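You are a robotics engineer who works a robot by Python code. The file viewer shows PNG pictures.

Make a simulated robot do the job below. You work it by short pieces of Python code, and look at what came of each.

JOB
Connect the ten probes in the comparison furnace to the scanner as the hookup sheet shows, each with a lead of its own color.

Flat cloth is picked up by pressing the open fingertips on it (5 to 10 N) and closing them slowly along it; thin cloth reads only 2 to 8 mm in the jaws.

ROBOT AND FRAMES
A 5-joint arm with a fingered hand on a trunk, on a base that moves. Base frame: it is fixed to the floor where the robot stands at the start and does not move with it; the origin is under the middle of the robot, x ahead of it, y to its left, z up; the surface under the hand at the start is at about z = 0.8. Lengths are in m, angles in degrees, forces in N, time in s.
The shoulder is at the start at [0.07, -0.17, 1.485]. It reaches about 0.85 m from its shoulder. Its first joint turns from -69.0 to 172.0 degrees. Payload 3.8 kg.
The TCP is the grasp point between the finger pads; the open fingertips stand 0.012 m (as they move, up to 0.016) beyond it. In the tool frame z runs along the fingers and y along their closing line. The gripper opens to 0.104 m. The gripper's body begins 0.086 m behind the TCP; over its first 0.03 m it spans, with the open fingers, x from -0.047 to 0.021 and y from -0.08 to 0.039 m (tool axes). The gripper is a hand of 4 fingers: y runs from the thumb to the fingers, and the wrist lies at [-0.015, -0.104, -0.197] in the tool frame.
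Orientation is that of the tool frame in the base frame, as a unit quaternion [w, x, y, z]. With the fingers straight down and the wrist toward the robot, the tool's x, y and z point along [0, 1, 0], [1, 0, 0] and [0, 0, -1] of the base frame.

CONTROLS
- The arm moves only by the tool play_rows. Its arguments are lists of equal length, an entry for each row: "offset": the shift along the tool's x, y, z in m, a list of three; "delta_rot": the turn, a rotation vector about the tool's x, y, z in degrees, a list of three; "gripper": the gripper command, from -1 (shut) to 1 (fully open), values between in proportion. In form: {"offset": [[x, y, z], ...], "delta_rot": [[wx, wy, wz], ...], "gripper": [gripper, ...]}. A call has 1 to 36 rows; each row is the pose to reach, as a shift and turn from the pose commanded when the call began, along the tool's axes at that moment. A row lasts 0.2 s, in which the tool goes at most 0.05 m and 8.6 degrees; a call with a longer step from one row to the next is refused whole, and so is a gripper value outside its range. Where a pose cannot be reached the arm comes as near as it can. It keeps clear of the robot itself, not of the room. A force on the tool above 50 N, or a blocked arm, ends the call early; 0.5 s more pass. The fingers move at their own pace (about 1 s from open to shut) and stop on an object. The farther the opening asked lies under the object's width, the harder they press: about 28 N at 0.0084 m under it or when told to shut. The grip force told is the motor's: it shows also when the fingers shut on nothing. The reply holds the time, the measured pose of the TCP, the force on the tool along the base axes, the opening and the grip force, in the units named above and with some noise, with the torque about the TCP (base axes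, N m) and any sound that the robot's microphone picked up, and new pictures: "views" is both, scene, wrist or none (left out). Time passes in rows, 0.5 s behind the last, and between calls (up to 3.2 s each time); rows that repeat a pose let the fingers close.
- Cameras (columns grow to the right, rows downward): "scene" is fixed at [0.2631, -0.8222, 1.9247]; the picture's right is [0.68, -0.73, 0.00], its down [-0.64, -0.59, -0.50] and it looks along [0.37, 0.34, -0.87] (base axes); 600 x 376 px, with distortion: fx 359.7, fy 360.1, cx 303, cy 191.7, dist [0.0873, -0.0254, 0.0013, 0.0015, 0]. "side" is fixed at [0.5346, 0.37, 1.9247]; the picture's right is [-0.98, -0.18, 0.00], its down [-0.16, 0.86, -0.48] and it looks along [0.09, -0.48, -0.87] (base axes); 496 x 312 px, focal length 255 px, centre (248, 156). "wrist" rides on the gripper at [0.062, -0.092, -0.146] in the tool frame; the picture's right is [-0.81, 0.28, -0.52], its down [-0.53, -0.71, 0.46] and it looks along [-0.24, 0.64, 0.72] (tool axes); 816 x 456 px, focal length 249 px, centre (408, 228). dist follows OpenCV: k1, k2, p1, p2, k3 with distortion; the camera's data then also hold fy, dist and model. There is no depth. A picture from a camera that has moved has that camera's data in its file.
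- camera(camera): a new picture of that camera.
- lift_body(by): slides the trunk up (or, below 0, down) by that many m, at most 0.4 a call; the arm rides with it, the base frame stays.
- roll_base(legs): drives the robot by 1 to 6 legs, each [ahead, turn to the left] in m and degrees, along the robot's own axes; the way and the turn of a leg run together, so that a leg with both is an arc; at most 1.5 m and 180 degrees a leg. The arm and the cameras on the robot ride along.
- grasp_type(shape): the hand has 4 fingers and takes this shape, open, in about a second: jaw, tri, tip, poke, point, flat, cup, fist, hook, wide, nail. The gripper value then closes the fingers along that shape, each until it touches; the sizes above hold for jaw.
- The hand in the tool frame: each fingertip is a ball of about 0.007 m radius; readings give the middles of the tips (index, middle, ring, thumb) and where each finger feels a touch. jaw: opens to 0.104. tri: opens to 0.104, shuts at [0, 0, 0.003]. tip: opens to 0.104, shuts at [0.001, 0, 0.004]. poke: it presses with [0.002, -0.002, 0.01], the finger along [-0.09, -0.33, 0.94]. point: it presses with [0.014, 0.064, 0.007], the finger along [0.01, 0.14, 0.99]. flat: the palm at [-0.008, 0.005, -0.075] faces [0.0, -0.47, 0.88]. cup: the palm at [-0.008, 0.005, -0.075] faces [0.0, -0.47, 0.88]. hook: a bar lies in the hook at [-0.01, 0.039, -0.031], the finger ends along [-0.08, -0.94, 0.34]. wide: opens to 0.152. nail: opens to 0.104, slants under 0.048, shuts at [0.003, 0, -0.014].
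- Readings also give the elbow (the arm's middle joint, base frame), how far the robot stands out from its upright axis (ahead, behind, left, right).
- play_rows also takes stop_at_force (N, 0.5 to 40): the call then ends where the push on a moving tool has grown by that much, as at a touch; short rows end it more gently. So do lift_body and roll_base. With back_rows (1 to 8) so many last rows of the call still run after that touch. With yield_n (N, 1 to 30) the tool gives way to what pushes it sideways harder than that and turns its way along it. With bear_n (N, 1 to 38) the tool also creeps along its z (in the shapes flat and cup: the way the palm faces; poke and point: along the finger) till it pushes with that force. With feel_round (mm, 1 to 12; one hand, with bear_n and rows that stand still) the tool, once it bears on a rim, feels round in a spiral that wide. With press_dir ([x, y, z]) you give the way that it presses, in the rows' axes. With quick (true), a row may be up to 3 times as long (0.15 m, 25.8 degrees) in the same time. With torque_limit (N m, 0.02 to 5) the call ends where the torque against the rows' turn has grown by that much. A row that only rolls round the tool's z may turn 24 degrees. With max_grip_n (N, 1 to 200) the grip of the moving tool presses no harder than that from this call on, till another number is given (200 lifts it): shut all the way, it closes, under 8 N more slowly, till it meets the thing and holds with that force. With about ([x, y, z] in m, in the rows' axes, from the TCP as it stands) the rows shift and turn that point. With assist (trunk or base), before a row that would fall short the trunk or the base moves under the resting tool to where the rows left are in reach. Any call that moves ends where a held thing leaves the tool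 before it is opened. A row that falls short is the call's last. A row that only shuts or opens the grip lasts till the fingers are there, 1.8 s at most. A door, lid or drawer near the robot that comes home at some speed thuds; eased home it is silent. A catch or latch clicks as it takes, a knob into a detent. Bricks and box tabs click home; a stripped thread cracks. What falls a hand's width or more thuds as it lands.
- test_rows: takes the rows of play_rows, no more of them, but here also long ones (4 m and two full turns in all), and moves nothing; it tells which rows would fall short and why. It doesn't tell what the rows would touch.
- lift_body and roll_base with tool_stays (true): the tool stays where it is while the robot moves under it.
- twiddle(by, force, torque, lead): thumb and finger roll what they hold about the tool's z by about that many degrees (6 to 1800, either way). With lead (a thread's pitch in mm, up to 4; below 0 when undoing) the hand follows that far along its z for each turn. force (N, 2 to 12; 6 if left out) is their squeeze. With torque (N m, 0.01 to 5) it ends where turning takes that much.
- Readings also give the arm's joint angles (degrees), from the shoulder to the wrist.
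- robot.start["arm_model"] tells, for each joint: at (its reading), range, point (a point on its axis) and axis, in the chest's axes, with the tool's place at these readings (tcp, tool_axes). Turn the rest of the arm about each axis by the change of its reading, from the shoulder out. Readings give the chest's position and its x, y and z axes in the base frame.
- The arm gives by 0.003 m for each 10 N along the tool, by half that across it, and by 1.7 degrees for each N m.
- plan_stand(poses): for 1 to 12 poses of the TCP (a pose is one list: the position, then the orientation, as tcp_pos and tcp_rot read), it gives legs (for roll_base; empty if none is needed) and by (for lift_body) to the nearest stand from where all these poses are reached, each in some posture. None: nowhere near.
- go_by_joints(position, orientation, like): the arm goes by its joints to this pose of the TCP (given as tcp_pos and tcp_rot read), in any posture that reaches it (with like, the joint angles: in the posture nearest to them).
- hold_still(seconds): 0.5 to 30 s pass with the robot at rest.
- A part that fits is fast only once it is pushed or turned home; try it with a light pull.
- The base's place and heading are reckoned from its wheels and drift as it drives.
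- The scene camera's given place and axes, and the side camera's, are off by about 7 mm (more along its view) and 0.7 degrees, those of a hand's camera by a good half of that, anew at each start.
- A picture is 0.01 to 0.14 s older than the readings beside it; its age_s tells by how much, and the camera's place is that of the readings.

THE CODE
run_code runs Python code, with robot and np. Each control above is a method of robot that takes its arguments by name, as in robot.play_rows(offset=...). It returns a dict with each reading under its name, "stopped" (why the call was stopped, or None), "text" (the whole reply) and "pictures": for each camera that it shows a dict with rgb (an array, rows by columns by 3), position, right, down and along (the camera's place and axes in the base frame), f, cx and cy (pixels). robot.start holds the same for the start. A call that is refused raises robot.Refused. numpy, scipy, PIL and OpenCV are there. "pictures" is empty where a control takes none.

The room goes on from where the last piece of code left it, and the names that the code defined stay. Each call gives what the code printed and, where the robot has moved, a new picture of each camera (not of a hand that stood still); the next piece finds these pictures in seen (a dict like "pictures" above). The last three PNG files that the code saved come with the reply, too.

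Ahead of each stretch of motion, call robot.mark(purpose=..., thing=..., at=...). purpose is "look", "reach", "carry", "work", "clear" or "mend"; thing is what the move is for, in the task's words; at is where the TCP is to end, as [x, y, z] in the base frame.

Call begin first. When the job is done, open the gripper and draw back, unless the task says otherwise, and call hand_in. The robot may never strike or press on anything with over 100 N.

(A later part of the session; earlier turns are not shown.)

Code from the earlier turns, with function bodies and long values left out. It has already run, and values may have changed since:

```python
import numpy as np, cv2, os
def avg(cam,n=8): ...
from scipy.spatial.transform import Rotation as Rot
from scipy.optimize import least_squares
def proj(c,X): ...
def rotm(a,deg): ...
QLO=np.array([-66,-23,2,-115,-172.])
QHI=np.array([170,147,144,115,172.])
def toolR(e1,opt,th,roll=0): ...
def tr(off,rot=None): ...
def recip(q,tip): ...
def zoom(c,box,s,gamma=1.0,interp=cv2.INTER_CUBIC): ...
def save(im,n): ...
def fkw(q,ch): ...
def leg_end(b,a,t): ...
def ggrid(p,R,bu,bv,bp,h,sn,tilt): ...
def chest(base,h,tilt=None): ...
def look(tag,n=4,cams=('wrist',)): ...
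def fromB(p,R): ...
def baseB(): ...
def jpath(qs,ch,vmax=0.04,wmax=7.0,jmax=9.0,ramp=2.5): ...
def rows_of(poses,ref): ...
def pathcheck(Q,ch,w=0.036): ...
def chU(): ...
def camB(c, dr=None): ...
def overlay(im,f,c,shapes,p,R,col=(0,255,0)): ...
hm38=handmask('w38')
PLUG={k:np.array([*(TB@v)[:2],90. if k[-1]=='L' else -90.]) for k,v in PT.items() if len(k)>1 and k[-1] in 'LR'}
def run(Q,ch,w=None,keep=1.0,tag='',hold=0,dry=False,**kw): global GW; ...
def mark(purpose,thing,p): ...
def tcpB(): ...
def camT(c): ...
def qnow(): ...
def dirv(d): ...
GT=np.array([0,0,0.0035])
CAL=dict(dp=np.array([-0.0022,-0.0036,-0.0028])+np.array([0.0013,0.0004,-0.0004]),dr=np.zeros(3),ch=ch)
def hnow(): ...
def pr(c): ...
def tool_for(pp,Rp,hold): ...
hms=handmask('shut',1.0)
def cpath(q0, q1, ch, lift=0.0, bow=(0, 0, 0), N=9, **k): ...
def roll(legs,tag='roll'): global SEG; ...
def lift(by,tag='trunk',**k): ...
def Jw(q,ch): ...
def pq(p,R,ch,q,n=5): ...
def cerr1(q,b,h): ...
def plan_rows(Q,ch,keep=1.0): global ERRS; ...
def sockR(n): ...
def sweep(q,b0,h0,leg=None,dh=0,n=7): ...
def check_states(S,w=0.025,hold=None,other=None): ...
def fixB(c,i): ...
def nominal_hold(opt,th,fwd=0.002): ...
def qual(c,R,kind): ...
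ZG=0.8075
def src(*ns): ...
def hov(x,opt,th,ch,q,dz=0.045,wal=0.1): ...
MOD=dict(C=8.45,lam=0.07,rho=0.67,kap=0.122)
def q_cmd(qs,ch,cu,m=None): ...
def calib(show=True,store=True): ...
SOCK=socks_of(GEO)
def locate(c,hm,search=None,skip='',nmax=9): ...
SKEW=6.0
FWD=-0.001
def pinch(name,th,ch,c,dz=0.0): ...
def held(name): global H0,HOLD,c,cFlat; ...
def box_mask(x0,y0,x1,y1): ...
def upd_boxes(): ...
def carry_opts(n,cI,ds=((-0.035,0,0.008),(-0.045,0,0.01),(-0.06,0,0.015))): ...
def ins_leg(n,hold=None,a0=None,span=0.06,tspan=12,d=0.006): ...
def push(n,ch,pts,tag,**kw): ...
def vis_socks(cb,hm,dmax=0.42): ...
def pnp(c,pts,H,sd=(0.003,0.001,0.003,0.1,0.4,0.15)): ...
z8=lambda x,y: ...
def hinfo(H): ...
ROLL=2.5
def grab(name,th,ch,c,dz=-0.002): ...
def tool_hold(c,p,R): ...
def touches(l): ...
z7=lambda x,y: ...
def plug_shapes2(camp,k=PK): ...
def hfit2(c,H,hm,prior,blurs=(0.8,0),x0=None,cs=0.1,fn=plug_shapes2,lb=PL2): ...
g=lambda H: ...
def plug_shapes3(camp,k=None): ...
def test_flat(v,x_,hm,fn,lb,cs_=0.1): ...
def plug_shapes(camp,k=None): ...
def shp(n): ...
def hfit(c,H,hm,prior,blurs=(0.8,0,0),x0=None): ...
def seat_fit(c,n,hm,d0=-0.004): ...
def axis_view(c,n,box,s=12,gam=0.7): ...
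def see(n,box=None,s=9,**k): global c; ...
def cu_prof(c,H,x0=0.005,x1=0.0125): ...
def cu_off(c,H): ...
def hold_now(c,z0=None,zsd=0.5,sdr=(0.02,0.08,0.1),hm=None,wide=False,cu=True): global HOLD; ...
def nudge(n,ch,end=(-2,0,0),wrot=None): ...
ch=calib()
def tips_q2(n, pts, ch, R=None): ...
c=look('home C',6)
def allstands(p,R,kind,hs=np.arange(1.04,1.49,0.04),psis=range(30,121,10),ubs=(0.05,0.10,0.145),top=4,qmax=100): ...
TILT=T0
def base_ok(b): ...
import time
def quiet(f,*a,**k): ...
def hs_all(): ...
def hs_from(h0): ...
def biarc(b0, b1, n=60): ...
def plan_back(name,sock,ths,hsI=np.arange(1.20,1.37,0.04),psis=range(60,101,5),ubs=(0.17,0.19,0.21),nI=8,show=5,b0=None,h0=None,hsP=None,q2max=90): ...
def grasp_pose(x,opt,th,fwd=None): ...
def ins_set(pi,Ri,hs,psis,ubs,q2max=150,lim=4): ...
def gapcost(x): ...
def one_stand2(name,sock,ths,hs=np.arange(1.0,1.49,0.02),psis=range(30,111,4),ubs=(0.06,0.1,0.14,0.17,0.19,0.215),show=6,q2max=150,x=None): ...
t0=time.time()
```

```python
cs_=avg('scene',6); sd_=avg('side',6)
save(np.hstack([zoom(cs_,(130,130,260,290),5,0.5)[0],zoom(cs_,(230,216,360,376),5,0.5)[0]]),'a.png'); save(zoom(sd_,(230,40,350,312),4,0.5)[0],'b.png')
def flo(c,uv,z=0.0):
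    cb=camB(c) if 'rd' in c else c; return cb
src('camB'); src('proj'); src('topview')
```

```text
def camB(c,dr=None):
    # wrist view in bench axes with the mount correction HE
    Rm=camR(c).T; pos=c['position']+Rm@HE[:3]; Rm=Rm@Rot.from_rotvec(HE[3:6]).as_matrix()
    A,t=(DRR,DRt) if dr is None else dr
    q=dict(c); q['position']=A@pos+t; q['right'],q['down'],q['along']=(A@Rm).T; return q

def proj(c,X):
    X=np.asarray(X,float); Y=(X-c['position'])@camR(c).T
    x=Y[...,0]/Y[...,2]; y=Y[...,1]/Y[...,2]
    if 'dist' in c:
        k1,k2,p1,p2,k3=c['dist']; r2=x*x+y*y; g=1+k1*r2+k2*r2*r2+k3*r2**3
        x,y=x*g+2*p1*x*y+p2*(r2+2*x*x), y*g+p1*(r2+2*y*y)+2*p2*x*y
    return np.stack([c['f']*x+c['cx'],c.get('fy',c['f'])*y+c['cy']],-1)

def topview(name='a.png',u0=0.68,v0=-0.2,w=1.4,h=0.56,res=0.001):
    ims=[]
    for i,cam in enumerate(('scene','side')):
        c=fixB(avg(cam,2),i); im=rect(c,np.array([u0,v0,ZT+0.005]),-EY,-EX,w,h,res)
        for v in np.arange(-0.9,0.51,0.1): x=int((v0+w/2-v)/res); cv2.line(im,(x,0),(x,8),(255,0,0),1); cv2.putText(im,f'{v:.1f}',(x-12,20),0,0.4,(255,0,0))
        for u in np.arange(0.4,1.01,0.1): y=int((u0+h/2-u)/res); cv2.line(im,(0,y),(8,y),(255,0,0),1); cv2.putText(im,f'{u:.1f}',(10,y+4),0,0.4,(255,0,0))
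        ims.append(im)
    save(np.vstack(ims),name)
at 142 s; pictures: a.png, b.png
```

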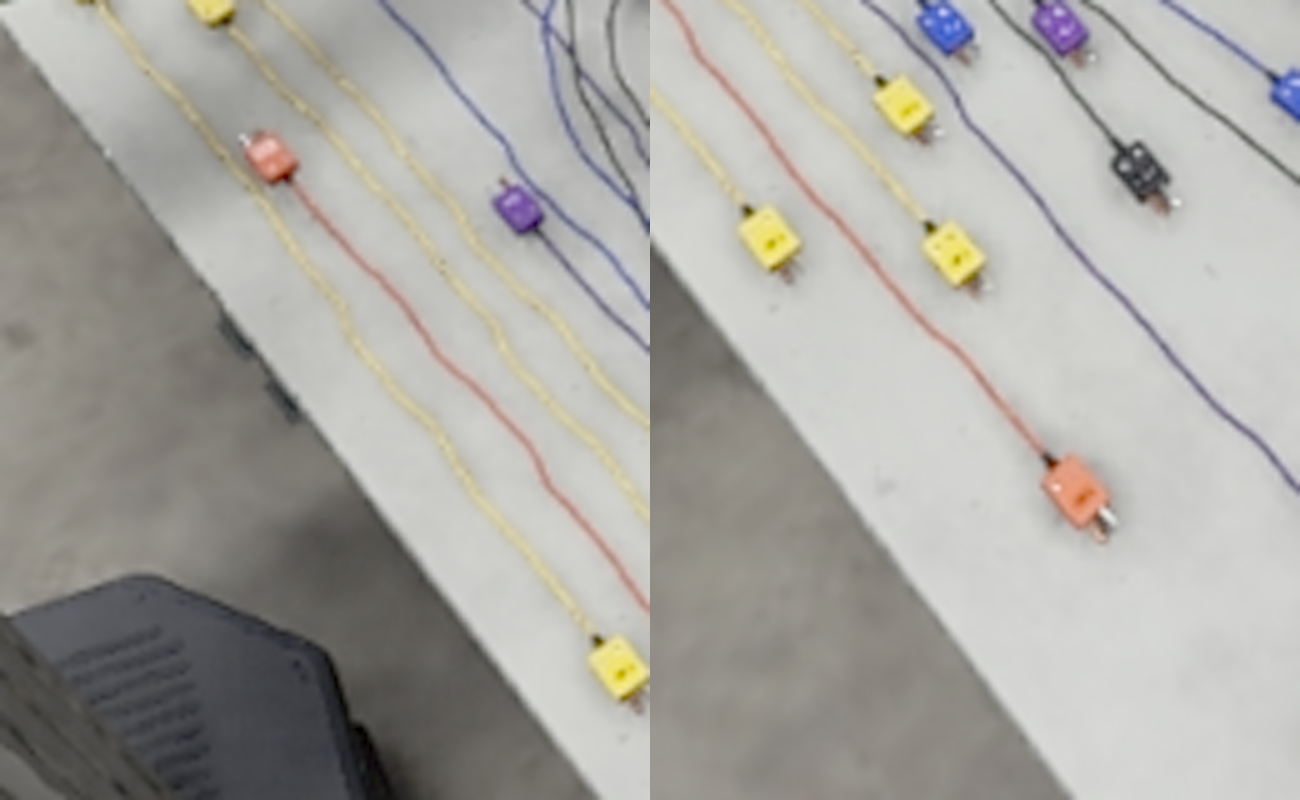

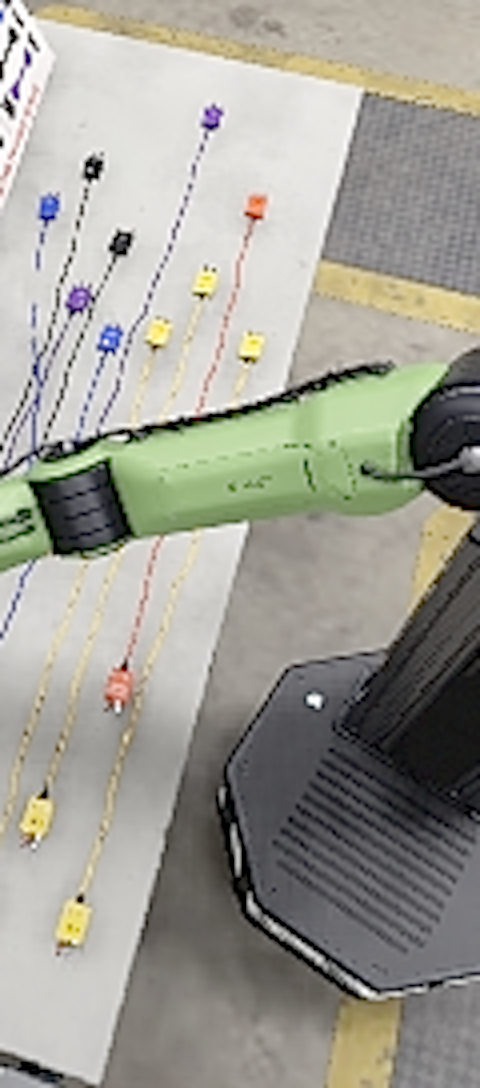

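```python
cb=fixB(cs_,0); print(cb['position'])
def unproj(cb,uv,z):
    s=least_squares(lambda x:proj(cb,[x[0],x[1],z])-uv,[0.5,0]); return s.x
for uv in((180,201),(189.4,214),(174,194),(183,207)): print(uv,unproj(cb,np.array(uv),0.0).round(3))
p,R=tcpB()
def quat(R): x=Rot.from_matrix(R).as_quat(); return [x[3],x[0],x[1],x[2]]
for du in(0.1,0.2,0.3,0.4,0.5):
    P,Rb=fromB(p+[du,-0.3,0.15],R)
    try: r=robot.plan_stand(poses=[list(map(float,P))+list(map(float,quat(Rb)))]); 
    except Exception as e: print(du,e); continue
    b=baseB()
    for a,t in (r.get('legs') or []): b=np.array(leg_end(b,a,t))
    print(du,r['text'].replace('\n',' | '),b.round(3))
```

```text
[ 0.3621 -0.7796  1.9257]
(180, 201) [0.504 0.51 ]
(189.4, 214) [0.5   0.397]
(174, 194) [0.501 0.576]
(183, 207) [0.496 0.462]
0.1 legs: [[0.0, -45.0], [0.1061, 0.0], [0.0, 30.0]] | by: -0.2 [ 0.19   0.045 57.146]
0.2 legs: [[0.0, -71.6], [0.2372, 0.0], [0.0, 41.6]] | by: 0.1 [ 0.333 -0.001 42.146]
0.3 legs: None | by: None [ 0.096 -0.004 72.146]
0.4 legs: None | by: None [ 0.096 -0.004 72.146]
0.5 legs: None | by: None [ 0.096 -0.004 72.146]
at 142 s; pictures: scene, wrist, side
```

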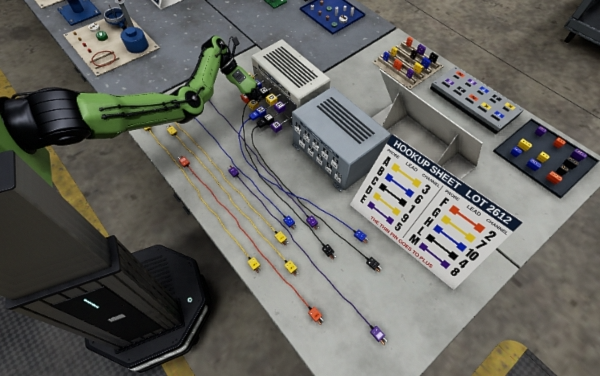

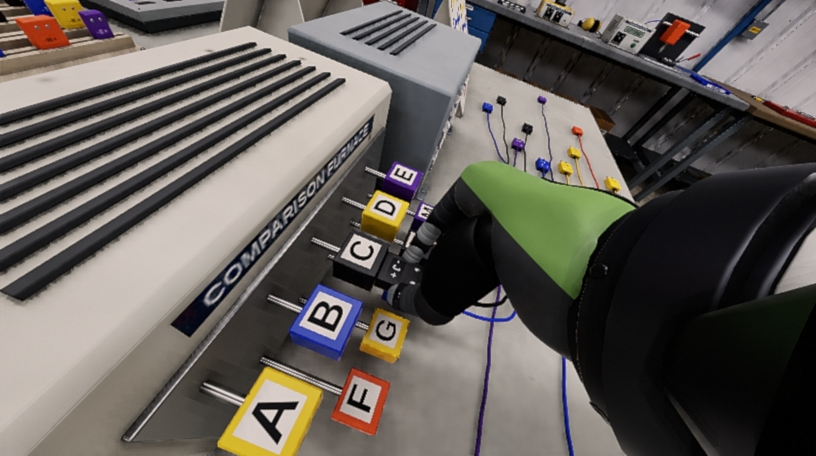

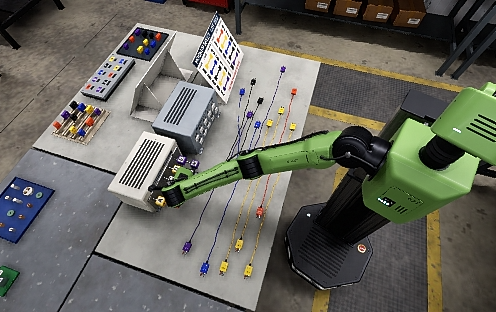

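```python
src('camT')
ct=camT(c); TH=38
def sim_view(hold,hm,box=(300,170,520,400),s=3):
    im=np.repeat((cv2.resize(hm[box[1]:box[3],box[0]:box[2]].astype(np.float32),None,fx=s,fy=s,interpolation=cv2.INTER_NEAREST)*150+40).astype(np.uint8)[...,None],3,2).copy(); f_=lambda uv:(np.asarray(uv)-box[:2])*s
    overlay(im,f_,ct,plug_shapes(hold[1].T@(ct['position']-hold[0])),*hold); return im
Hn=nominal_hold('R',TH); ims=[]
for al,dz in((0,0.0),(0.0,0.02),(0.0,0.04),(-0.02,0.03),(0.02,0.03),(-0.04,0.04)):
    ims.append(sim_view((Hn[0]+Hn[1]@[-al,0,-dz],Hn[1]),hm38 if dz else hms,box=(280,170,480,400)))
save(np.vstack([np.hstack(ims[:3]),np.hstack(ims[3:])]),'a.png')
```

```text
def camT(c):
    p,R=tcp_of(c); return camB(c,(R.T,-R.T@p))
at 142 s; pictures: a.png
```

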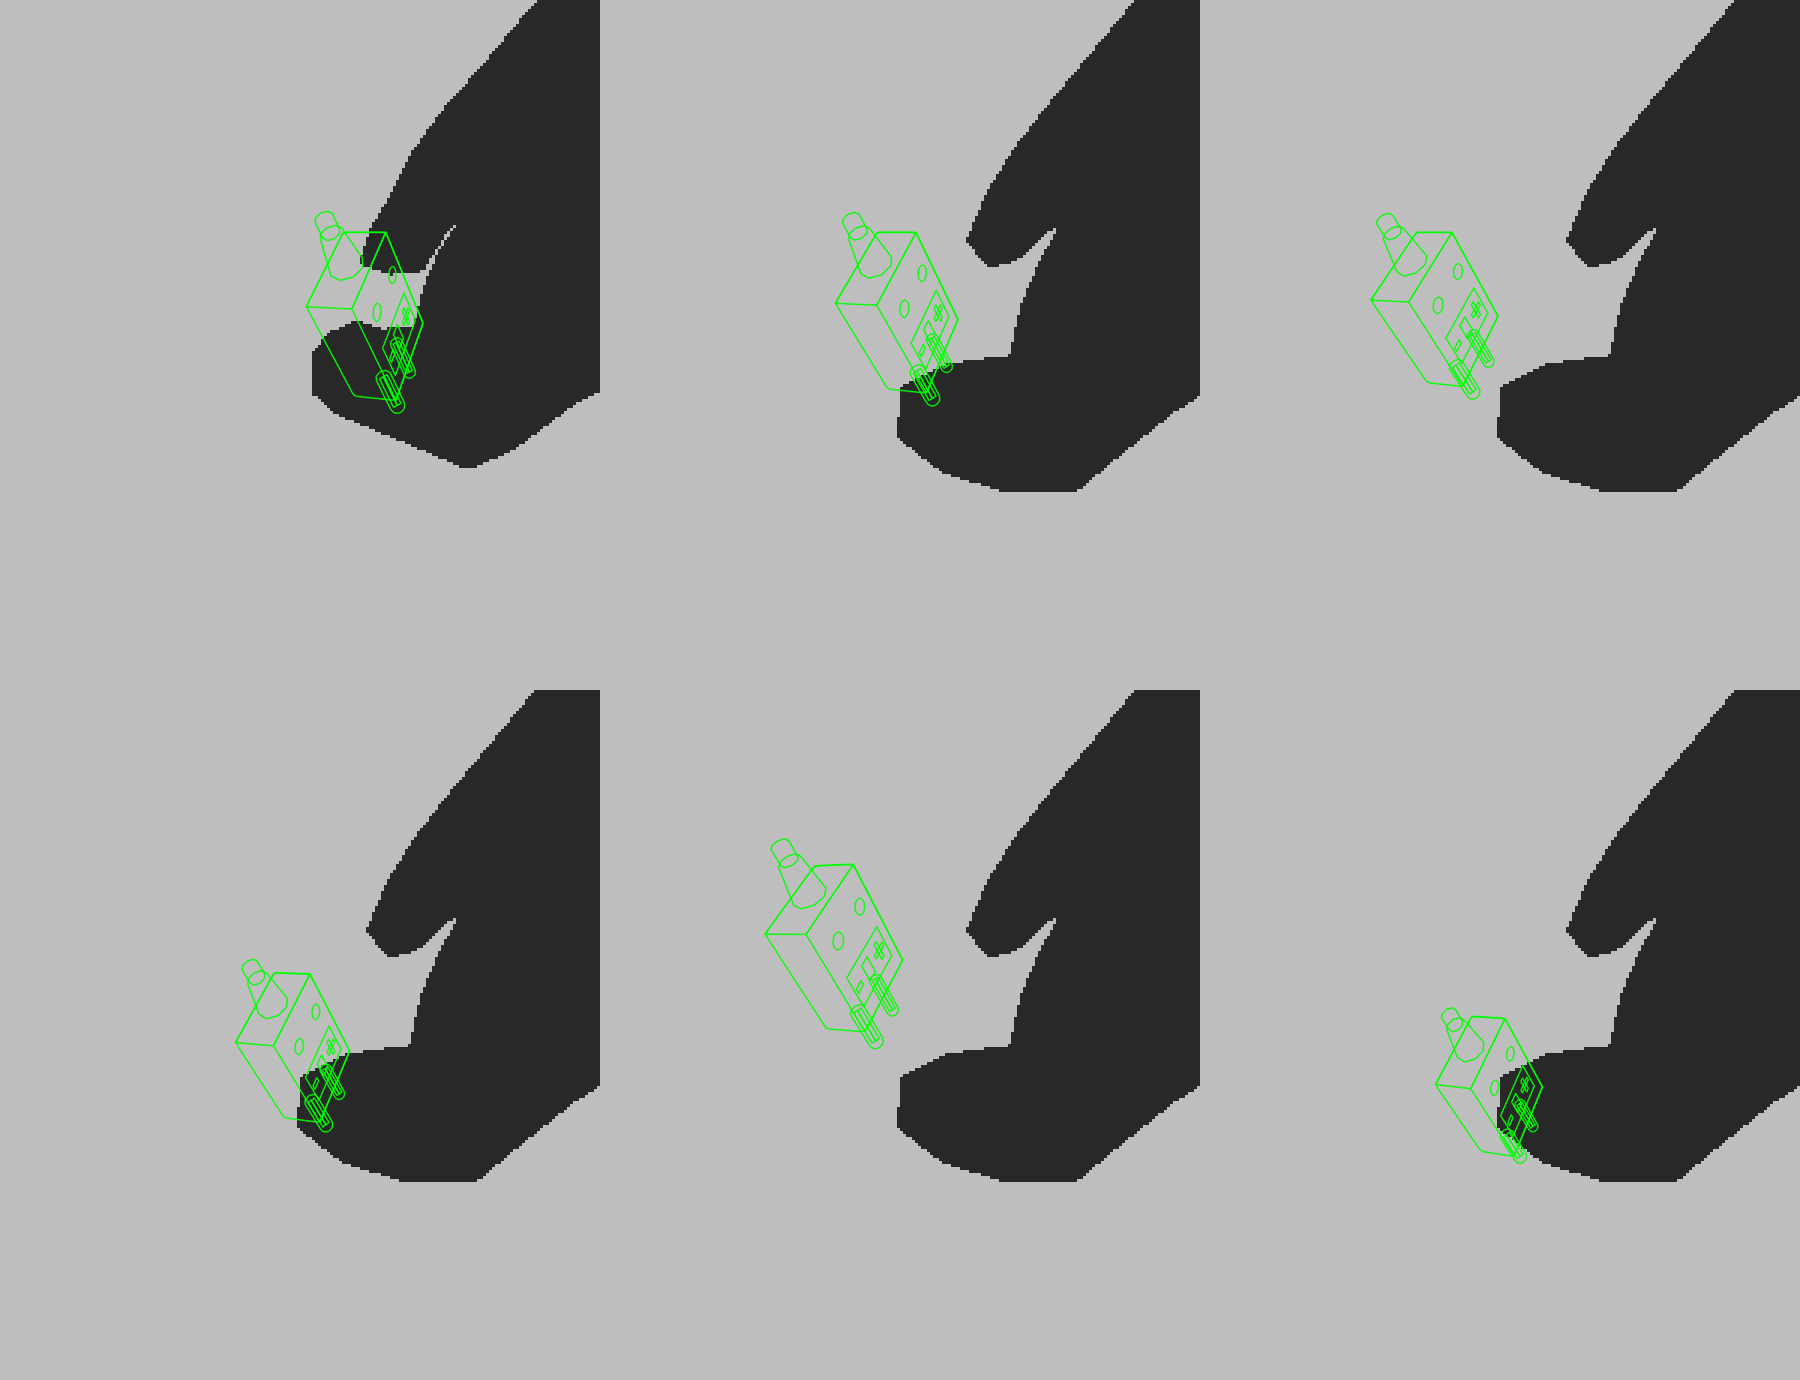

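```python
FWDS={'L':-0.001,'R':0.004}
def grasp_pose(x,opt,th,fwd=None):
    sg=-1 if opt=='L' else 1; e1=dirv(x[2]); R=rotm(e1,-ROLL if opt=='L' else 0.0)@toolR(dirv(x[2]+sg*SKEW),opt,th); G=np.array([x[0],x[1],ZG])+e1*FWDS[opt]; return G-R@GT,R
PB=plan_back('b2R','6',(38,),hsI=[1.33,1.335],psis=range(72,84,2),ubs=(0.205,0.212),nI=30,show=3)
_,TH,cP,cI,LEGS=PB[0]; chP=chest(cP['b'],cP['h'])
for dz in(0.03,0.045,0.065):
    q,e,rv=hov(PLUG['b2R'],'R',TH,chP,cP['q'],dz); print(dz,q.round(),e.round(1),rv.round(1),cerr1(q,cP['b'],cP['h'])[0].round(3))
qH=q
print(CAL['dp'],np.degrees(CAL['dr']))
Q0=tips_q2('C',[(19,1,0),(16.5,0.5,0),(16.5,0.5,0),(15,0,3),(11,0,12),(4,0,26)],ch); print(np.round(Q0,0))
Q1=cpath(Q0[-1],qH,ch,lift=0.05,vmax=0.04); Q=list(Q0)+list(Q1)
print([fkw(q,ch)[2].round(2).tolist() for q in Q1[::2]]); pathcheck(Q[6:],ch); print(max(cerr1(q,baseB(),hnow())[0] for q in Q)); print(np.round(Q1[::3]))
```

```text
total 9.3 tilt 38 legs [[0.02, 48.0], [-0.41, -26.15]]
a -0.005 t 18.0 h 1.330 b [ 0.212 -0.37  94.   ] q [ -55.   42.  117. -104.  100.] k [1.1 0.1 0.9] ax [-0.   0.8 -0.6] s 0.19 gap 22 qc 0.6 tot 2.4
a 0.005 t -18.0 h 1.330 b [ 0.212 -0.365 76.   ] q [-32.  65.  90. -18.  22.] k [ 0.7  1.6 -0.8] ax [-0.8  0.5 -0.1] s 0.15 gap 21 qc 1.7 tot 2.3
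0.03 [ -58.   45.  123. -108.  103.] [ 0.4 -0.  -0. ] [ 2.3 -0.   1.5] 0.023
0.045 [ -60.   47.  126. -111.  105.] [ 0.7 -0.1 -0. ] [ 3.4 -0.   2.3] 0.023
0.065 [ -63.   50.  130. -113.  108.] [ 1.9 -0.1 -0.1] [4.8 0.3 3.6] 0.024
[-0.0002 -0.002  -0.0022] [-0.2496  0.2815  0.0569]
[[  29.   50.   51. -104.  133.]
 [  28.   50.   52. -105.  133.]
 [  28.   50.   52. -105.  133.]
 [  28.   50.   53. -106.  133.]
 [  27.   50.   56. -108.  133.]
 [  27.   51.   59. -112.  133.]]
[[0.89, 0.12, 0.94], [0.88, 0.11, 0.94], [0.87, 0.11, 0.94], [0.86, 0.1, 0.95], [0.84, 0.08, 0.95], [0.82, 0.07, 0.95], [0.8, 0.05, 0.95], [0.78, 0.04, 0.95], [0.77, 0.02, 0.95], [0.75, 0.01, 0.95], [0.72, -0.02, 0.94], [0.68, -0.05, 0.93], [0.62, -0.09, 0.9], [0.57, -0.13, 0.87], [0.55, -0.14, 0.86], [0.55, -0.15, 0.85], [0.54, -0.15, 0.85], [0.55, -0.15, 0.85]]
35 rows; hand 0.035 plug C 15 @ 3 arm 0.201 plug C min tcp z 0.851 smin 0.119
0.02318414910352768
[[  25.   51.   61. -112.  132.]
 [  13.   54.   75. -111.  125.]
 [  -1.   59.   90. -110.  116.]
 [ -16.   64.  102. -110.  109.]
 [ -28.   70.  110. -110.  100.]
 [ -37.   74.  116. -110.   89.]
 [ -46.   77.  122. -110.   78.]
 [ -58.   80.  129. -110.   69.]
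 [ -61.   66.  134. -110.   57.]
 [ -61.   54.  132. -110.   69.]
 [ -62.   50.  131. -112.   89.]
 [ -63.   50.  130. -113.  106.]]
at 142 s; pictures: none, as the robot has not moved
```

```python
Q0=tips_q2('C',[(19,1,0),(16.5,0.5,0),(16.5,0.5,0),(15.5,0,2),(14,0,6)],ch)
mark('clear','black lead plug in probe C',tcpB()[0]+[-0.01,0,0.03])
r=run(Q0,ch,w=[0,0,0.036,0.036,0.036],tag='release C')
r=lift(cP['h']-hnow())
ch=calib()
qH=hov(PLUG['b2R'],'R',TH,chP,cP['q'],0.035)[0]; q0=qnow()
Q=jpath([q0,qH],ch); print([fkw(q,ch)[2].round(2).tolist() for q in Q]); pathcheck(Q,ch); print(max(cerr1(q,baseB(),hnow())[0] for q in Q))
c=look('released C',6); locate(c,hm38,skip='C'); seat_fit(c,'C',hm38,0.0); save(zoom(c,(310,190,470,340),6,0.7)[0],'a.png')
```

```text
[release C] 5 rows; miss mm [ 0.1 -1.1  0.2] deg [-0.04  0.19  0.25]
tcpB [0.896  0.1191 0.9166] q [  28.    50.    54.2 -106.9  132.8] F [ 0.1132 -0.0848  0.4   ] w 0.0388 ff 0.0 base [ 0.096 -0.004 72.146] tilt [ 2.13 -0.67] stop None
tcpB [0.897  0.1197 0.9393] q [  28.1   50.1   54.4 -107.4  132.7] F [ 0.1134 -0.7919 -0.5   ] w 0.0388 ff 0.1 base [ 0.096 -0.004 72.146] tilt [ 2.17 -0.67] stop None
calib dp [-0.1 -1.5 -2.5] dr [-0.3  0.1 -0.1] err 20.2 bias [-3.1 -0.3  8.1 -8.   2.9]
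[[0.89, 0.12, 0.93], [0.89, 0.11, 0.92], [0.87, 0.1, 0.91], [0.86, 0.09, 0.89], [0.84, 0.07, 0.88], [0.81, 0.06, 0.86], [0.79, 0.04, 0.85], [0.77, 0.02, 0.84], [0.74, 0.0, 0.83], [0.71, -0.02, 0.82], [0.68, -0.04, 0.82], [0.65, -0.07, 0.82], [0.62, -0.09, 0.82], [0.59, -0.12, 0.83], [0.57, -0.14, 0.83], [0.55, -0.15, 0.84], [0.55, -0.15, 0.84]]
17 rows; hand 0.007 plug C 15 @ 2 arm 0.169 table min tcp z 0.817 smin 0.172
0.023101947051381494
located: shift [0. 0. 0.] view [-0.   0.1  0.3 -0.4  0.9  0.4] px {'B': 0.15, 'D': 0.21, 'F': 0.05, 'G': 0.37, 'E': 0.2, 'L': 0.2}
plug face from C mm [ 1.16  0.04 -0.19] deg [ 0.8 -1.6  0.6] rms 0.048
at 146 s; pictures: scene, wrist, side, a.png
```

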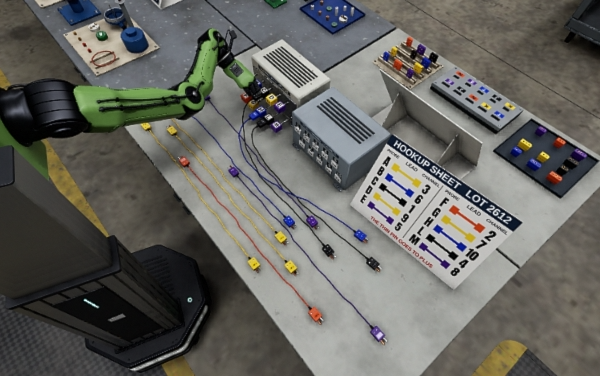

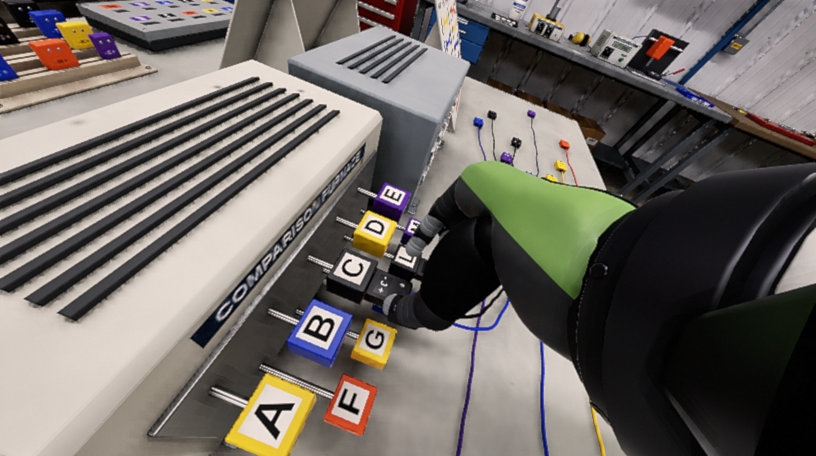

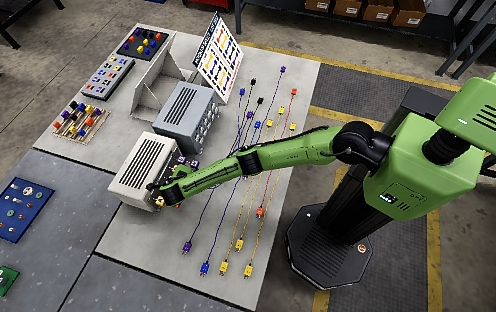

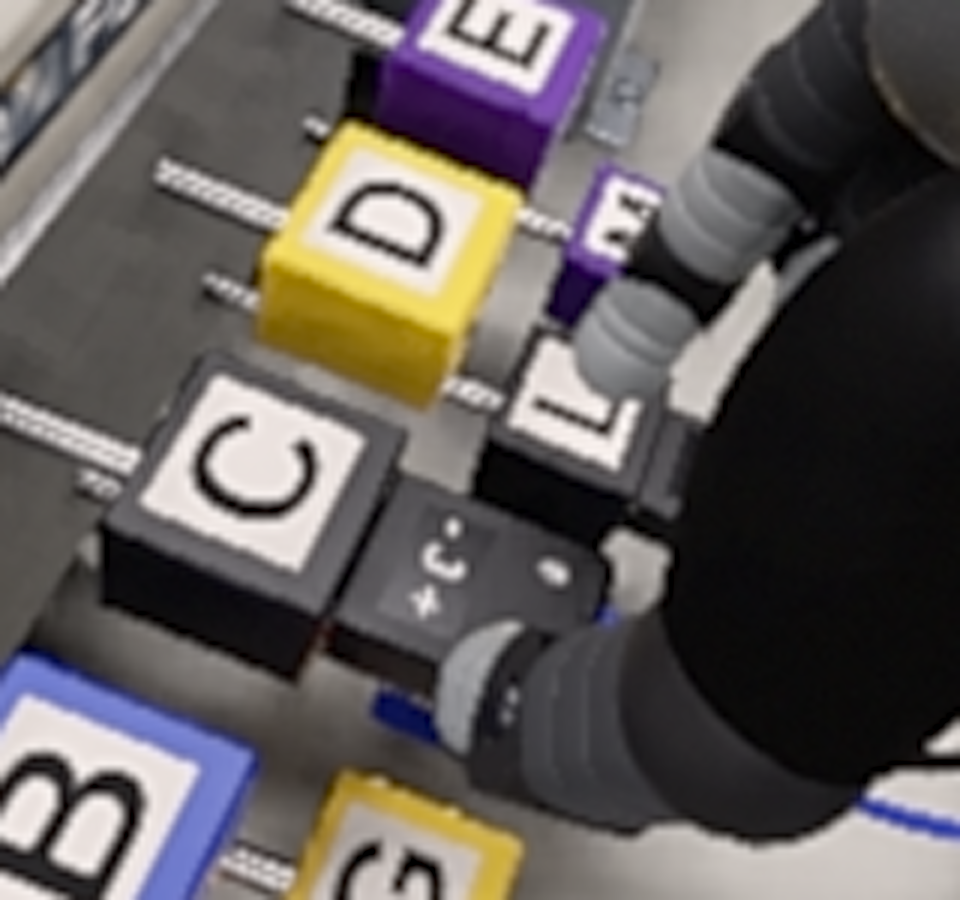

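```python
def apath(q0,q1,ch,lift_=0.03,bow=(0,0),wxy=0.3,N=8,pw=0.8,**k):
    # joints blended, TCP height kept on an arch, its ground track drawn lightly to a (bowed) line
    q0,q1=np.array(q0),np.array(q1); p0,p1=fkw(q0,ch)[2],fkw(q1,ch)[2]; qs=[q0]; W_=np.array([1,1,1,0.7,0.7])*0.001
    for s in np.linspace(0,1,N+1)[1:-1]:
        P=p0+(p1-p0)*s+np.r_[bow,lift_]*np.sin(np.pi*s)**pw; ql=q0+(q1-q0)*s
        f=lambda q:np.r_[(fkw(q,ch)[2]-P)*[wxy,wxy,3],(q-ql)*W_,np.maximum(np.maximum(QLO+6-q,q-QHI+6),0)*0.01]
        qs.append(least_squares(f,np.clip(ql,QLO+3.1,QHI-3.1),bounds=(QLO+3,QHI-3),x_scale=10).x)
    return jpath(qs+[q1],ch,**k)
def showpath(Q,ch,w=0.036,hold=None):
    print([fkw(q,ch)[2].round(2).tolist() for q in Q[1::2]]); print(np.round(Q[1::4]).tolist()); print(len(Q),'rows',check_states([(q,ch) for q in Q[1:]],w,hold),'max gap',round(max(cerr1(q,baseB(),hnow())[0] for q in Q),3))
Q=apath(q0,qH,ch,lift_=0.04,wxy=0.15); showpath(Q,ch)
b=baseB()
for a,t in LEGS:
    print(check_states(sweep(qH,b,hnow(),leg=(a,t)),0.036)); b=np.array(leg_end(b,a,t)); print(b,fkw(qH,chest(b,hnow()))[2])
print(biarc(baseB(),cP['b']))
```

```text
[[0.89, 0.1, 0.94], [0.89, 0.08, 0.95], [0.87, 0.06, 0.94], [0.85, 0.04, 0.94], [0.82, 0.02, 0.92], [0.77, -0.01, 0.91], [0.72, -0.04, 0.89], [0.66, -0.08, 0.88], [0.6, -0.13, 0.86], [0.56, -0.15, 0.85]]
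[[23.0, 52.0, 60.0, -108.0, 131.0], [0.0, 57.0, 80.0, -109.0, 122.0], [-22.0, 61.0, 97.0, -109.0, 114.0], [-42.0, 62.0, 113.0, -109.0, 107.0], [-57.0, 54.0, 123.0, -109.0, 104.0]]
21 rows gear 0.019 plug C bench 0.033 arm 0.20 max gap 0.023
gear 0.215 plug L bench 0.034 arm 0.21
[  0.0936   0.0142 120.1491] [0.5084 0.2498 0.8446]
gear 0.169 plug L bench 0.034 arm 0.21
[ 0.2116 -0.37   94.0033] [ 0.6878 -0.3413  0.8446]
(np.float64(3.813616140294899), [(np.float64(0.01849514748391489), np.float64(48.0)), (np.float64(-0.40533058467246896), np.float64(-26.149116899553277))])
at 146 s; pictures: none, as the robot has not moved
```

```python
NAME='b2R'; mark('reach','blue lead, free plug for channel 6',fkw(qH,chP)[2])
r=run(Q,ch,keep=0,tag='swing')
if r is not None and not r['stopped']:
    LEGS=biarc(baseB(),cP['b'])[1]; r=roll(LEGS)
    c=look('hover b2R',6); print(vis_socks(camB(c),hm38))
```

```text
NOT RUN 21 (np.float64(0.0397777858362819), np.float64(6.672672887812441)) would fall short: row 16, 17 (row 16: the arm can't take that pose from this posture; short by 0.028 m and 4.0 degrees; another posture of the arm reaches the last pose; with assist the robot looks for a place from which the rows are in reach)
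fingertips at the last pose, as now bent (base frame): [[0.52, -0.235, 0.835], [0.5, -0.2, 0.879], [0.493, -0.206, 0.895], [0.473, -0.217, 0.832]]
at 146 s; pictures: scene, wrist, side
```

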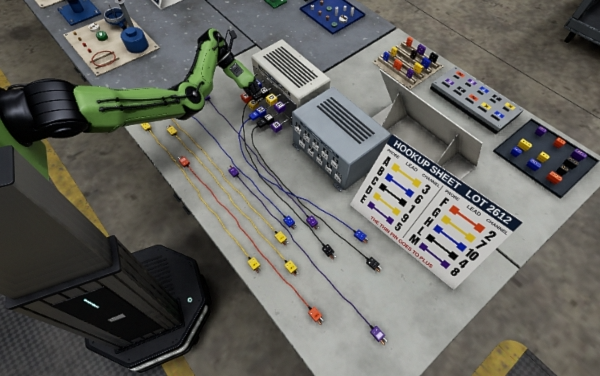

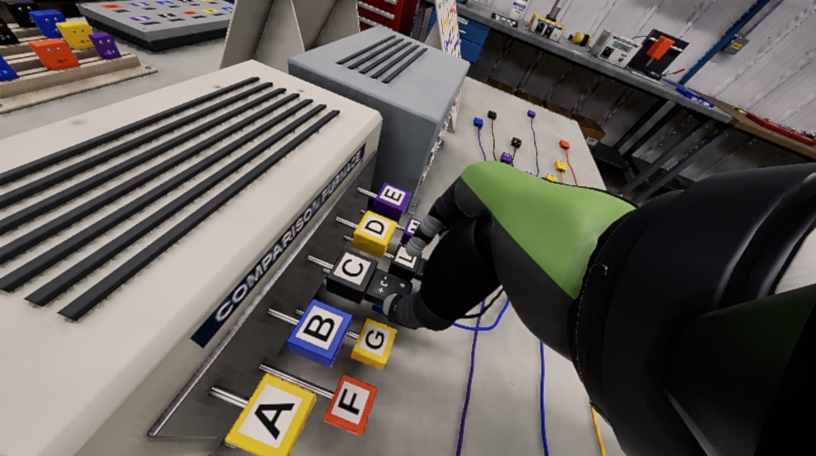

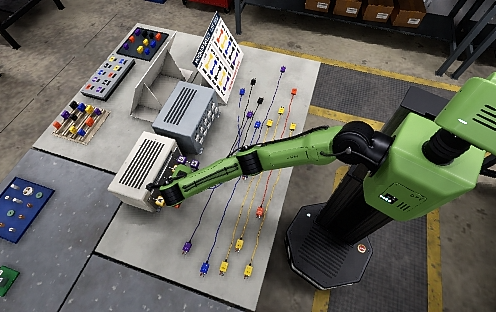

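```python
cu=chU()
for i,q in enumerate(Q): print(i+1,q.round(),q_cmd(q,ch,cu).round(),round(recip(q,np.zeros(3))[1],3))
print(MOD); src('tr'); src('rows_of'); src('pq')
```

```text
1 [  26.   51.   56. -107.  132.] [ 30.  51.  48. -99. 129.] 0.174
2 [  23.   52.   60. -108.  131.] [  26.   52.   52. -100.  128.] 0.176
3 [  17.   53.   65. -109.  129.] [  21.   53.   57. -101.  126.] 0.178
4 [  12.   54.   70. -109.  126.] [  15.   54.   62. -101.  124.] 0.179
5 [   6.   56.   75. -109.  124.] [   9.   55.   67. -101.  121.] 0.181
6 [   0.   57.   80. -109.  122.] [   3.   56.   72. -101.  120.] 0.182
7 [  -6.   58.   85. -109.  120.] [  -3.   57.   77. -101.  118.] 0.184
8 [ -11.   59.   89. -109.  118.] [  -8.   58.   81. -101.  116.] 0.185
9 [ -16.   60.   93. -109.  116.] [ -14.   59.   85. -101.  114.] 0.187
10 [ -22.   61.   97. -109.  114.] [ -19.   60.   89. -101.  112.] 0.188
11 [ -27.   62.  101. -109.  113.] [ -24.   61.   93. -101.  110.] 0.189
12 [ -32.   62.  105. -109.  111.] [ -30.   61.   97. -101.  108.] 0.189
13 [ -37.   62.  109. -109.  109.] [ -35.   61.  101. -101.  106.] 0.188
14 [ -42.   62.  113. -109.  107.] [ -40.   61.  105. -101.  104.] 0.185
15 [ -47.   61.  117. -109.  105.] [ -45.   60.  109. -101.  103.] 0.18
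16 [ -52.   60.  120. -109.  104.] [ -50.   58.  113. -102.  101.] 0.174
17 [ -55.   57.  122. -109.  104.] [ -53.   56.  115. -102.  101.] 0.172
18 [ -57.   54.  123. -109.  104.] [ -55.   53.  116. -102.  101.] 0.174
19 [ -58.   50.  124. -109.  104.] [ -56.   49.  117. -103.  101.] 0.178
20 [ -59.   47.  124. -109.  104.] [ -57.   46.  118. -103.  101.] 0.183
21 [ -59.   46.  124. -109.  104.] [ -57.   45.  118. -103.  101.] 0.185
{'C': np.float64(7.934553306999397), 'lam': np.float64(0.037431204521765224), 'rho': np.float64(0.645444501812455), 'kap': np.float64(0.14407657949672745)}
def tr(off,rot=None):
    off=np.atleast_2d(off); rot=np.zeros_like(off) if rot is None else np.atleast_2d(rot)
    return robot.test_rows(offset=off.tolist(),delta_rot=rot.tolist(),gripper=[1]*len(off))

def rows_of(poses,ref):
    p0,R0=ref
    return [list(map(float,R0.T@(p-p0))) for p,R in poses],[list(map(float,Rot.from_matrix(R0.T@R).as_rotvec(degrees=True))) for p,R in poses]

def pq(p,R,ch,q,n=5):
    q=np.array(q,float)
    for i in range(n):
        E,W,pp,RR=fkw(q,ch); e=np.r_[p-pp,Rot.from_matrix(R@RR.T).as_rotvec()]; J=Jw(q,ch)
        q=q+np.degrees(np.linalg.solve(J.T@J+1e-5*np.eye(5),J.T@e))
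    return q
at 146 s; pictures: none, as the robot has not moved
```

```python
for lf,wxy in((0.04,0.05),(0.03,0.15),(0.02,0.05),(0.02,0.3),(0.05,0.3)):
    Q=apath(q0,qH,ch,lift_=lf,wxy=wxy); print(lf,wxy,np.round(Q[-6:-2]).tolist()); run(Q,ch,keep=0,dry=True)
```

```text
0.04 0.05 [[-48.0, 58.0, 119.0, -109.0, 106.0], [-52.0, 55.0, 121.0, -109.0, 105.0], [-55.0, 52.0, 123.0, -109.0, 104.0], [-57.0, 49.0, 124.0, -109.0, 104.0]]
NOT RUN 20 (np.float64(0.04053832705032658), np.float64(6.830561821508638)) would fall short: row 16, 17 (row 16: the arm can't take that pose from this posture; short by 0.019 m and 3.0 degrees; another posture of the arm reaches the last pose; with assist the robot looks for a place from which the rows are in reach)
fingertips at the last pose, as now bent (base frame): [[0.52, -0.235, 0.835], [0.5, -0.2, 0.879], [0.493, -0.206, 0.895], [0.473, -0.217, 0.832]]
0.03 0.15 [[-50.0, 59.0, 119.0, -109.0, 105.0], [-54.0, 57.0, 121.0, -109.0, 104.0], [-56.0, 54.0, 123.0, -109.0, 104.0], [-58.0, 50.0, 124.0, -109.0, 104.0]]
NOT RUN 20 (np.float64(0.04114784606473202), np.float64(6.895155640251303)) would fall short: row 16, 17 (row 16: the arm can't take that pose from this posture; short by 0.029 m and 4.0 degrees; another posture of the arm reaches the last pose; with assist the robot looks for a place from which the rows are in reach)
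fingertips at the last pose, as now bent (base frame): [[0.52, -0.235, 0.835], [0.5, -0.2, 0.879], [0.493, -0.206, 0.895], [0.473, -0.217, 0.832]]
0.02 0.05 [[-47.0, 56.0, 118.0, -109.0, 107.0], [-51.0, 55.0, 120.0, -109.0, 106.0], [-55.0, 52.0, 122.0, -109.0, 105.0], [-57.0, 49.0, 124.0, -109.0, 104.0]]
NOT RUN 19 (np.float64(0.04137099910712067), np.float64(6.979551792266432)) would fall short: row 17 (row 17: the arm can't take that pose from this posture; short by 0.035 m and 4.0 degrees; another posture of the arm reaches the last pose; with assist the robot looks for a place from which the rows are in reach)
fingertips at the last pose, as now bent (base frame): [[0.52, -0.235, 0.835], [0.5, -0.2, 0.879], [0.493, -0.206, 0.895], [0.473, -0.217, 0.832]]
0.02 0.3 [[-51.0, 60.0, 120.0, -109.0, 104.0], [-54.0, 58.0, 123.0, -109.0, 104.0], [-57.0, 54.0, 124.0, -109.0, 103.0], [-58.0, 50.0, 124.0, -109.0, 104.0]]
NOT RUN 20 (np.float64(0.041812934271346566), np.float64(7.0048880850931114)) would fall short: row 16, 17 (row 16: the arm can't take that pose from this posture; short by 0.029 m and 4.0 degrees; another posture of the arm reaches the last pose; with assist the robot looks for a place from which the rows are in reach)
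fingertips at the last pose, as now bent (base frame): [[0.52, -0.235, 0.835], [0.5, -0.2, 0.879], [0.493, -0.206, 0.895], [0.473, -0.217, 0.832]]
0.05 0.3 [[-55.0, 64.0, 124.0, -109.0, 100.0], [-58.0, 61.0, 126.0, -109.0, 101.0], [-59.0, 56.0, 127.0, -109.0, 102.0], [-59.0, 51.0, 126.0, -109.0, 103.0]]
NOT RUN 22 (np.float64(0.04143856115944593), np.float64(6.930014318456315)) would fall short: row 15, 16, 17, 18 (row 15: the arm can't take that pose from this posture; short by 0.023 m and 5.0 degrees; another posture of the arm reaches the last pose; with assist the robot looks for a place from which the rows are in reach)
fingertips at the last pose, as now bent (base frame): [[0.52, -0.235, 0.835], [0.5, -0.2, 0.879], [0.493, -0.206, 0.895], [0.473, -0.217, 0.832]]
at 146 s; pictures: scene, wrist, side
```

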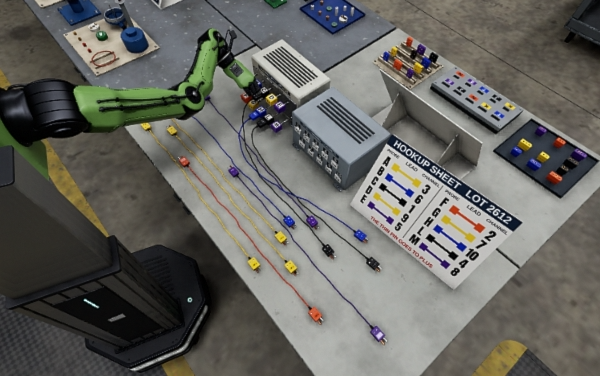

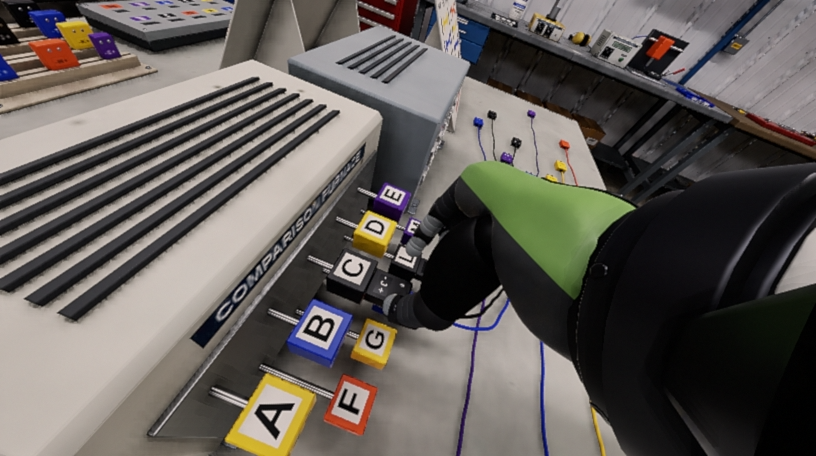

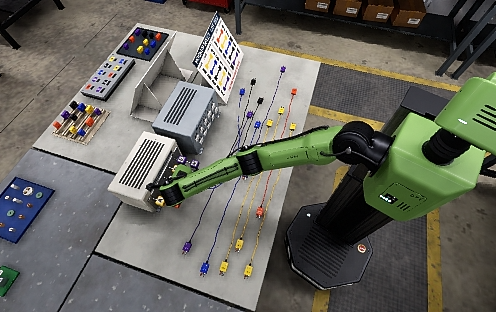

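```python
def tq(Q,keep=0):
    off,rot,poses=plan_rows(np.array(Q),ch,keep); return tr(off,rot)['text'].split('\n')[0]
lead=list(jpath([q0,np.array([-35,50,108,-105,107.])],ch,vmax=0.06,wmax=10,jmax=12,ramp=0.5))
print(len(lead),tq(lead))
for q2 in(40,46,52,58,64):
    s=''
    for q1 in(-42,-46,-50,-54,-58,-62):
        qt=np.array([q1,q2,120,-107,104.]); t=tq(lead+[lead[-1]+(qt-lead[-1])*f for f in(0.25,0.5,0.75,1)]); s+=' | '+('ok' if 'every row' in t else t.split('(')[0][18:]+t.split('short by')[-1][:24])
    print(q2,s)
```

```text
8 every row is in reach
40  | ok | ok | ok | ok | ok | ok
46  | ok | ok | ok | ok | row 11  0.048 m and 5.0 degrees | ok
52  | ok | ok | ok | ok | row 11  0.029 m and 4.0 degrees | row 11  0.047 m and 6.0 degrees
58  | ok | ok | ok | ok | row 12  0.029 m and 6.0 degrees | row 11, 12  0.038 m and 7.0 degrees
64  | row 11  0.012 m and 2.0 degrees | ok | ok | ok | row 11, 12  0.014 m and 3.0 degrees | row 11, 12  0.032 m and 7.0 degrees
at 146 s; pictures: scene, wrist, side
```

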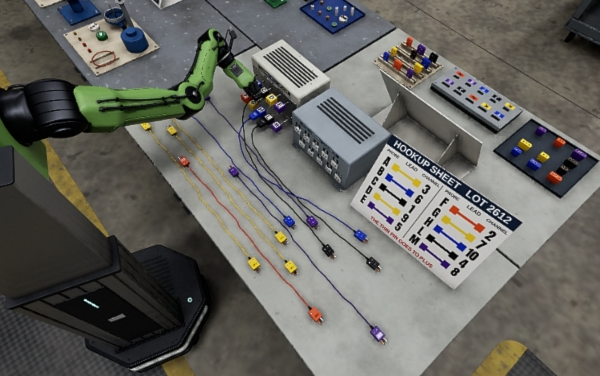

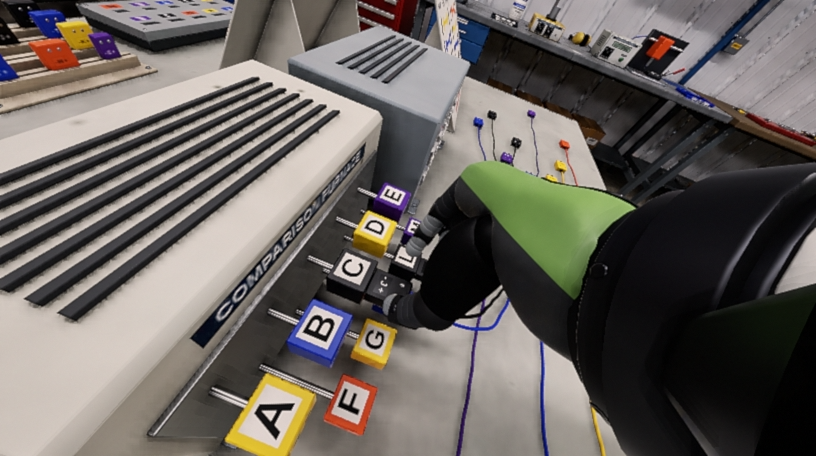

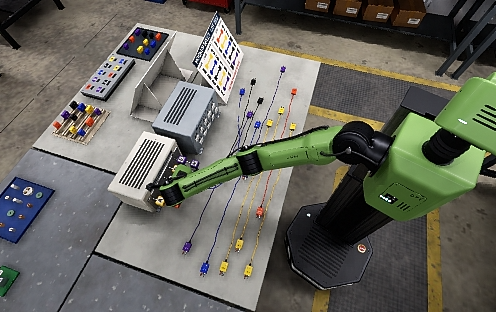

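```python
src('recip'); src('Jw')
def probe(lead,qt,ds=np.arange(-6,6.1,1.0)):
    cu=chU(); off,rot,poses=plan_rows(np.array(lead+[qt]),ch,0); p,R=poses[-1]; qu=pq(p,R,cu,q_cmd(qt,ch,cu),5); J=Jw(qu,cu); n=np.linalg.svd(J.T)[2][-1]; n=n/np.linalg.norm(n[:3]); s=''
    for d in ds:
        P=poses[:-1]+[(p+n[:3]*d/1000,R)]; o,r_=rows_of(P,CAL['cmd']); t=tr(o,r_)['text'].split('\n')[0]; s+=' '+('ok' if 'every row' in t else t.split('short by ')[-1][2:5])
    print(np.round(qt),'n',n.round(2),s)
for qt in([-40,55,112,-107,106],[-52,60,120,-109,104],[-55,57,122,-109,104],[-59,46,124,-109,104],[-55,42,117,-104,100]):
    qt=np.array(qt,float); probe(lead+[lead[-1]+(qt-lead[-1])*f for f in(0.4,0.8)],qt)
```

```text
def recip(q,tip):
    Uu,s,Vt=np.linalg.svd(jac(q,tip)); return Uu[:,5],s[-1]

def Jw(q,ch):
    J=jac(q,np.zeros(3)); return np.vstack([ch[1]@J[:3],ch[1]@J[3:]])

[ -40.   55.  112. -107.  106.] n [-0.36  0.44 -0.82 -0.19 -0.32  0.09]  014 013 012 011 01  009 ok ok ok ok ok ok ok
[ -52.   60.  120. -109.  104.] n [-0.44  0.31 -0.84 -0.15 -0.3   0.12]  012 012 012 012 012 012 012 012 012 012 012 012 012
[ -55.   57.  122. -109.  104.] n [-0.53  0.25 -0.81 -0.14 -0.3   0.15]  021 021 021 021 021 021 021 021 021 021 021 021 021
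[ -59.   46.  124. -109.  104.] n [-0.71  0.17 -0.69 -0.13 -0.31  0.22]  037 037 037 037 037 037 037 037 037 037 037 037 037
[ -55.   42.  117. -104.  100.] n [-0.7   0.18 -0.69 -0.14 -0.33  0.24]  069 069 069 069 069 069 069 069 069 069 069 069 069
at 146 s; pictures: scene, wrist, side
```

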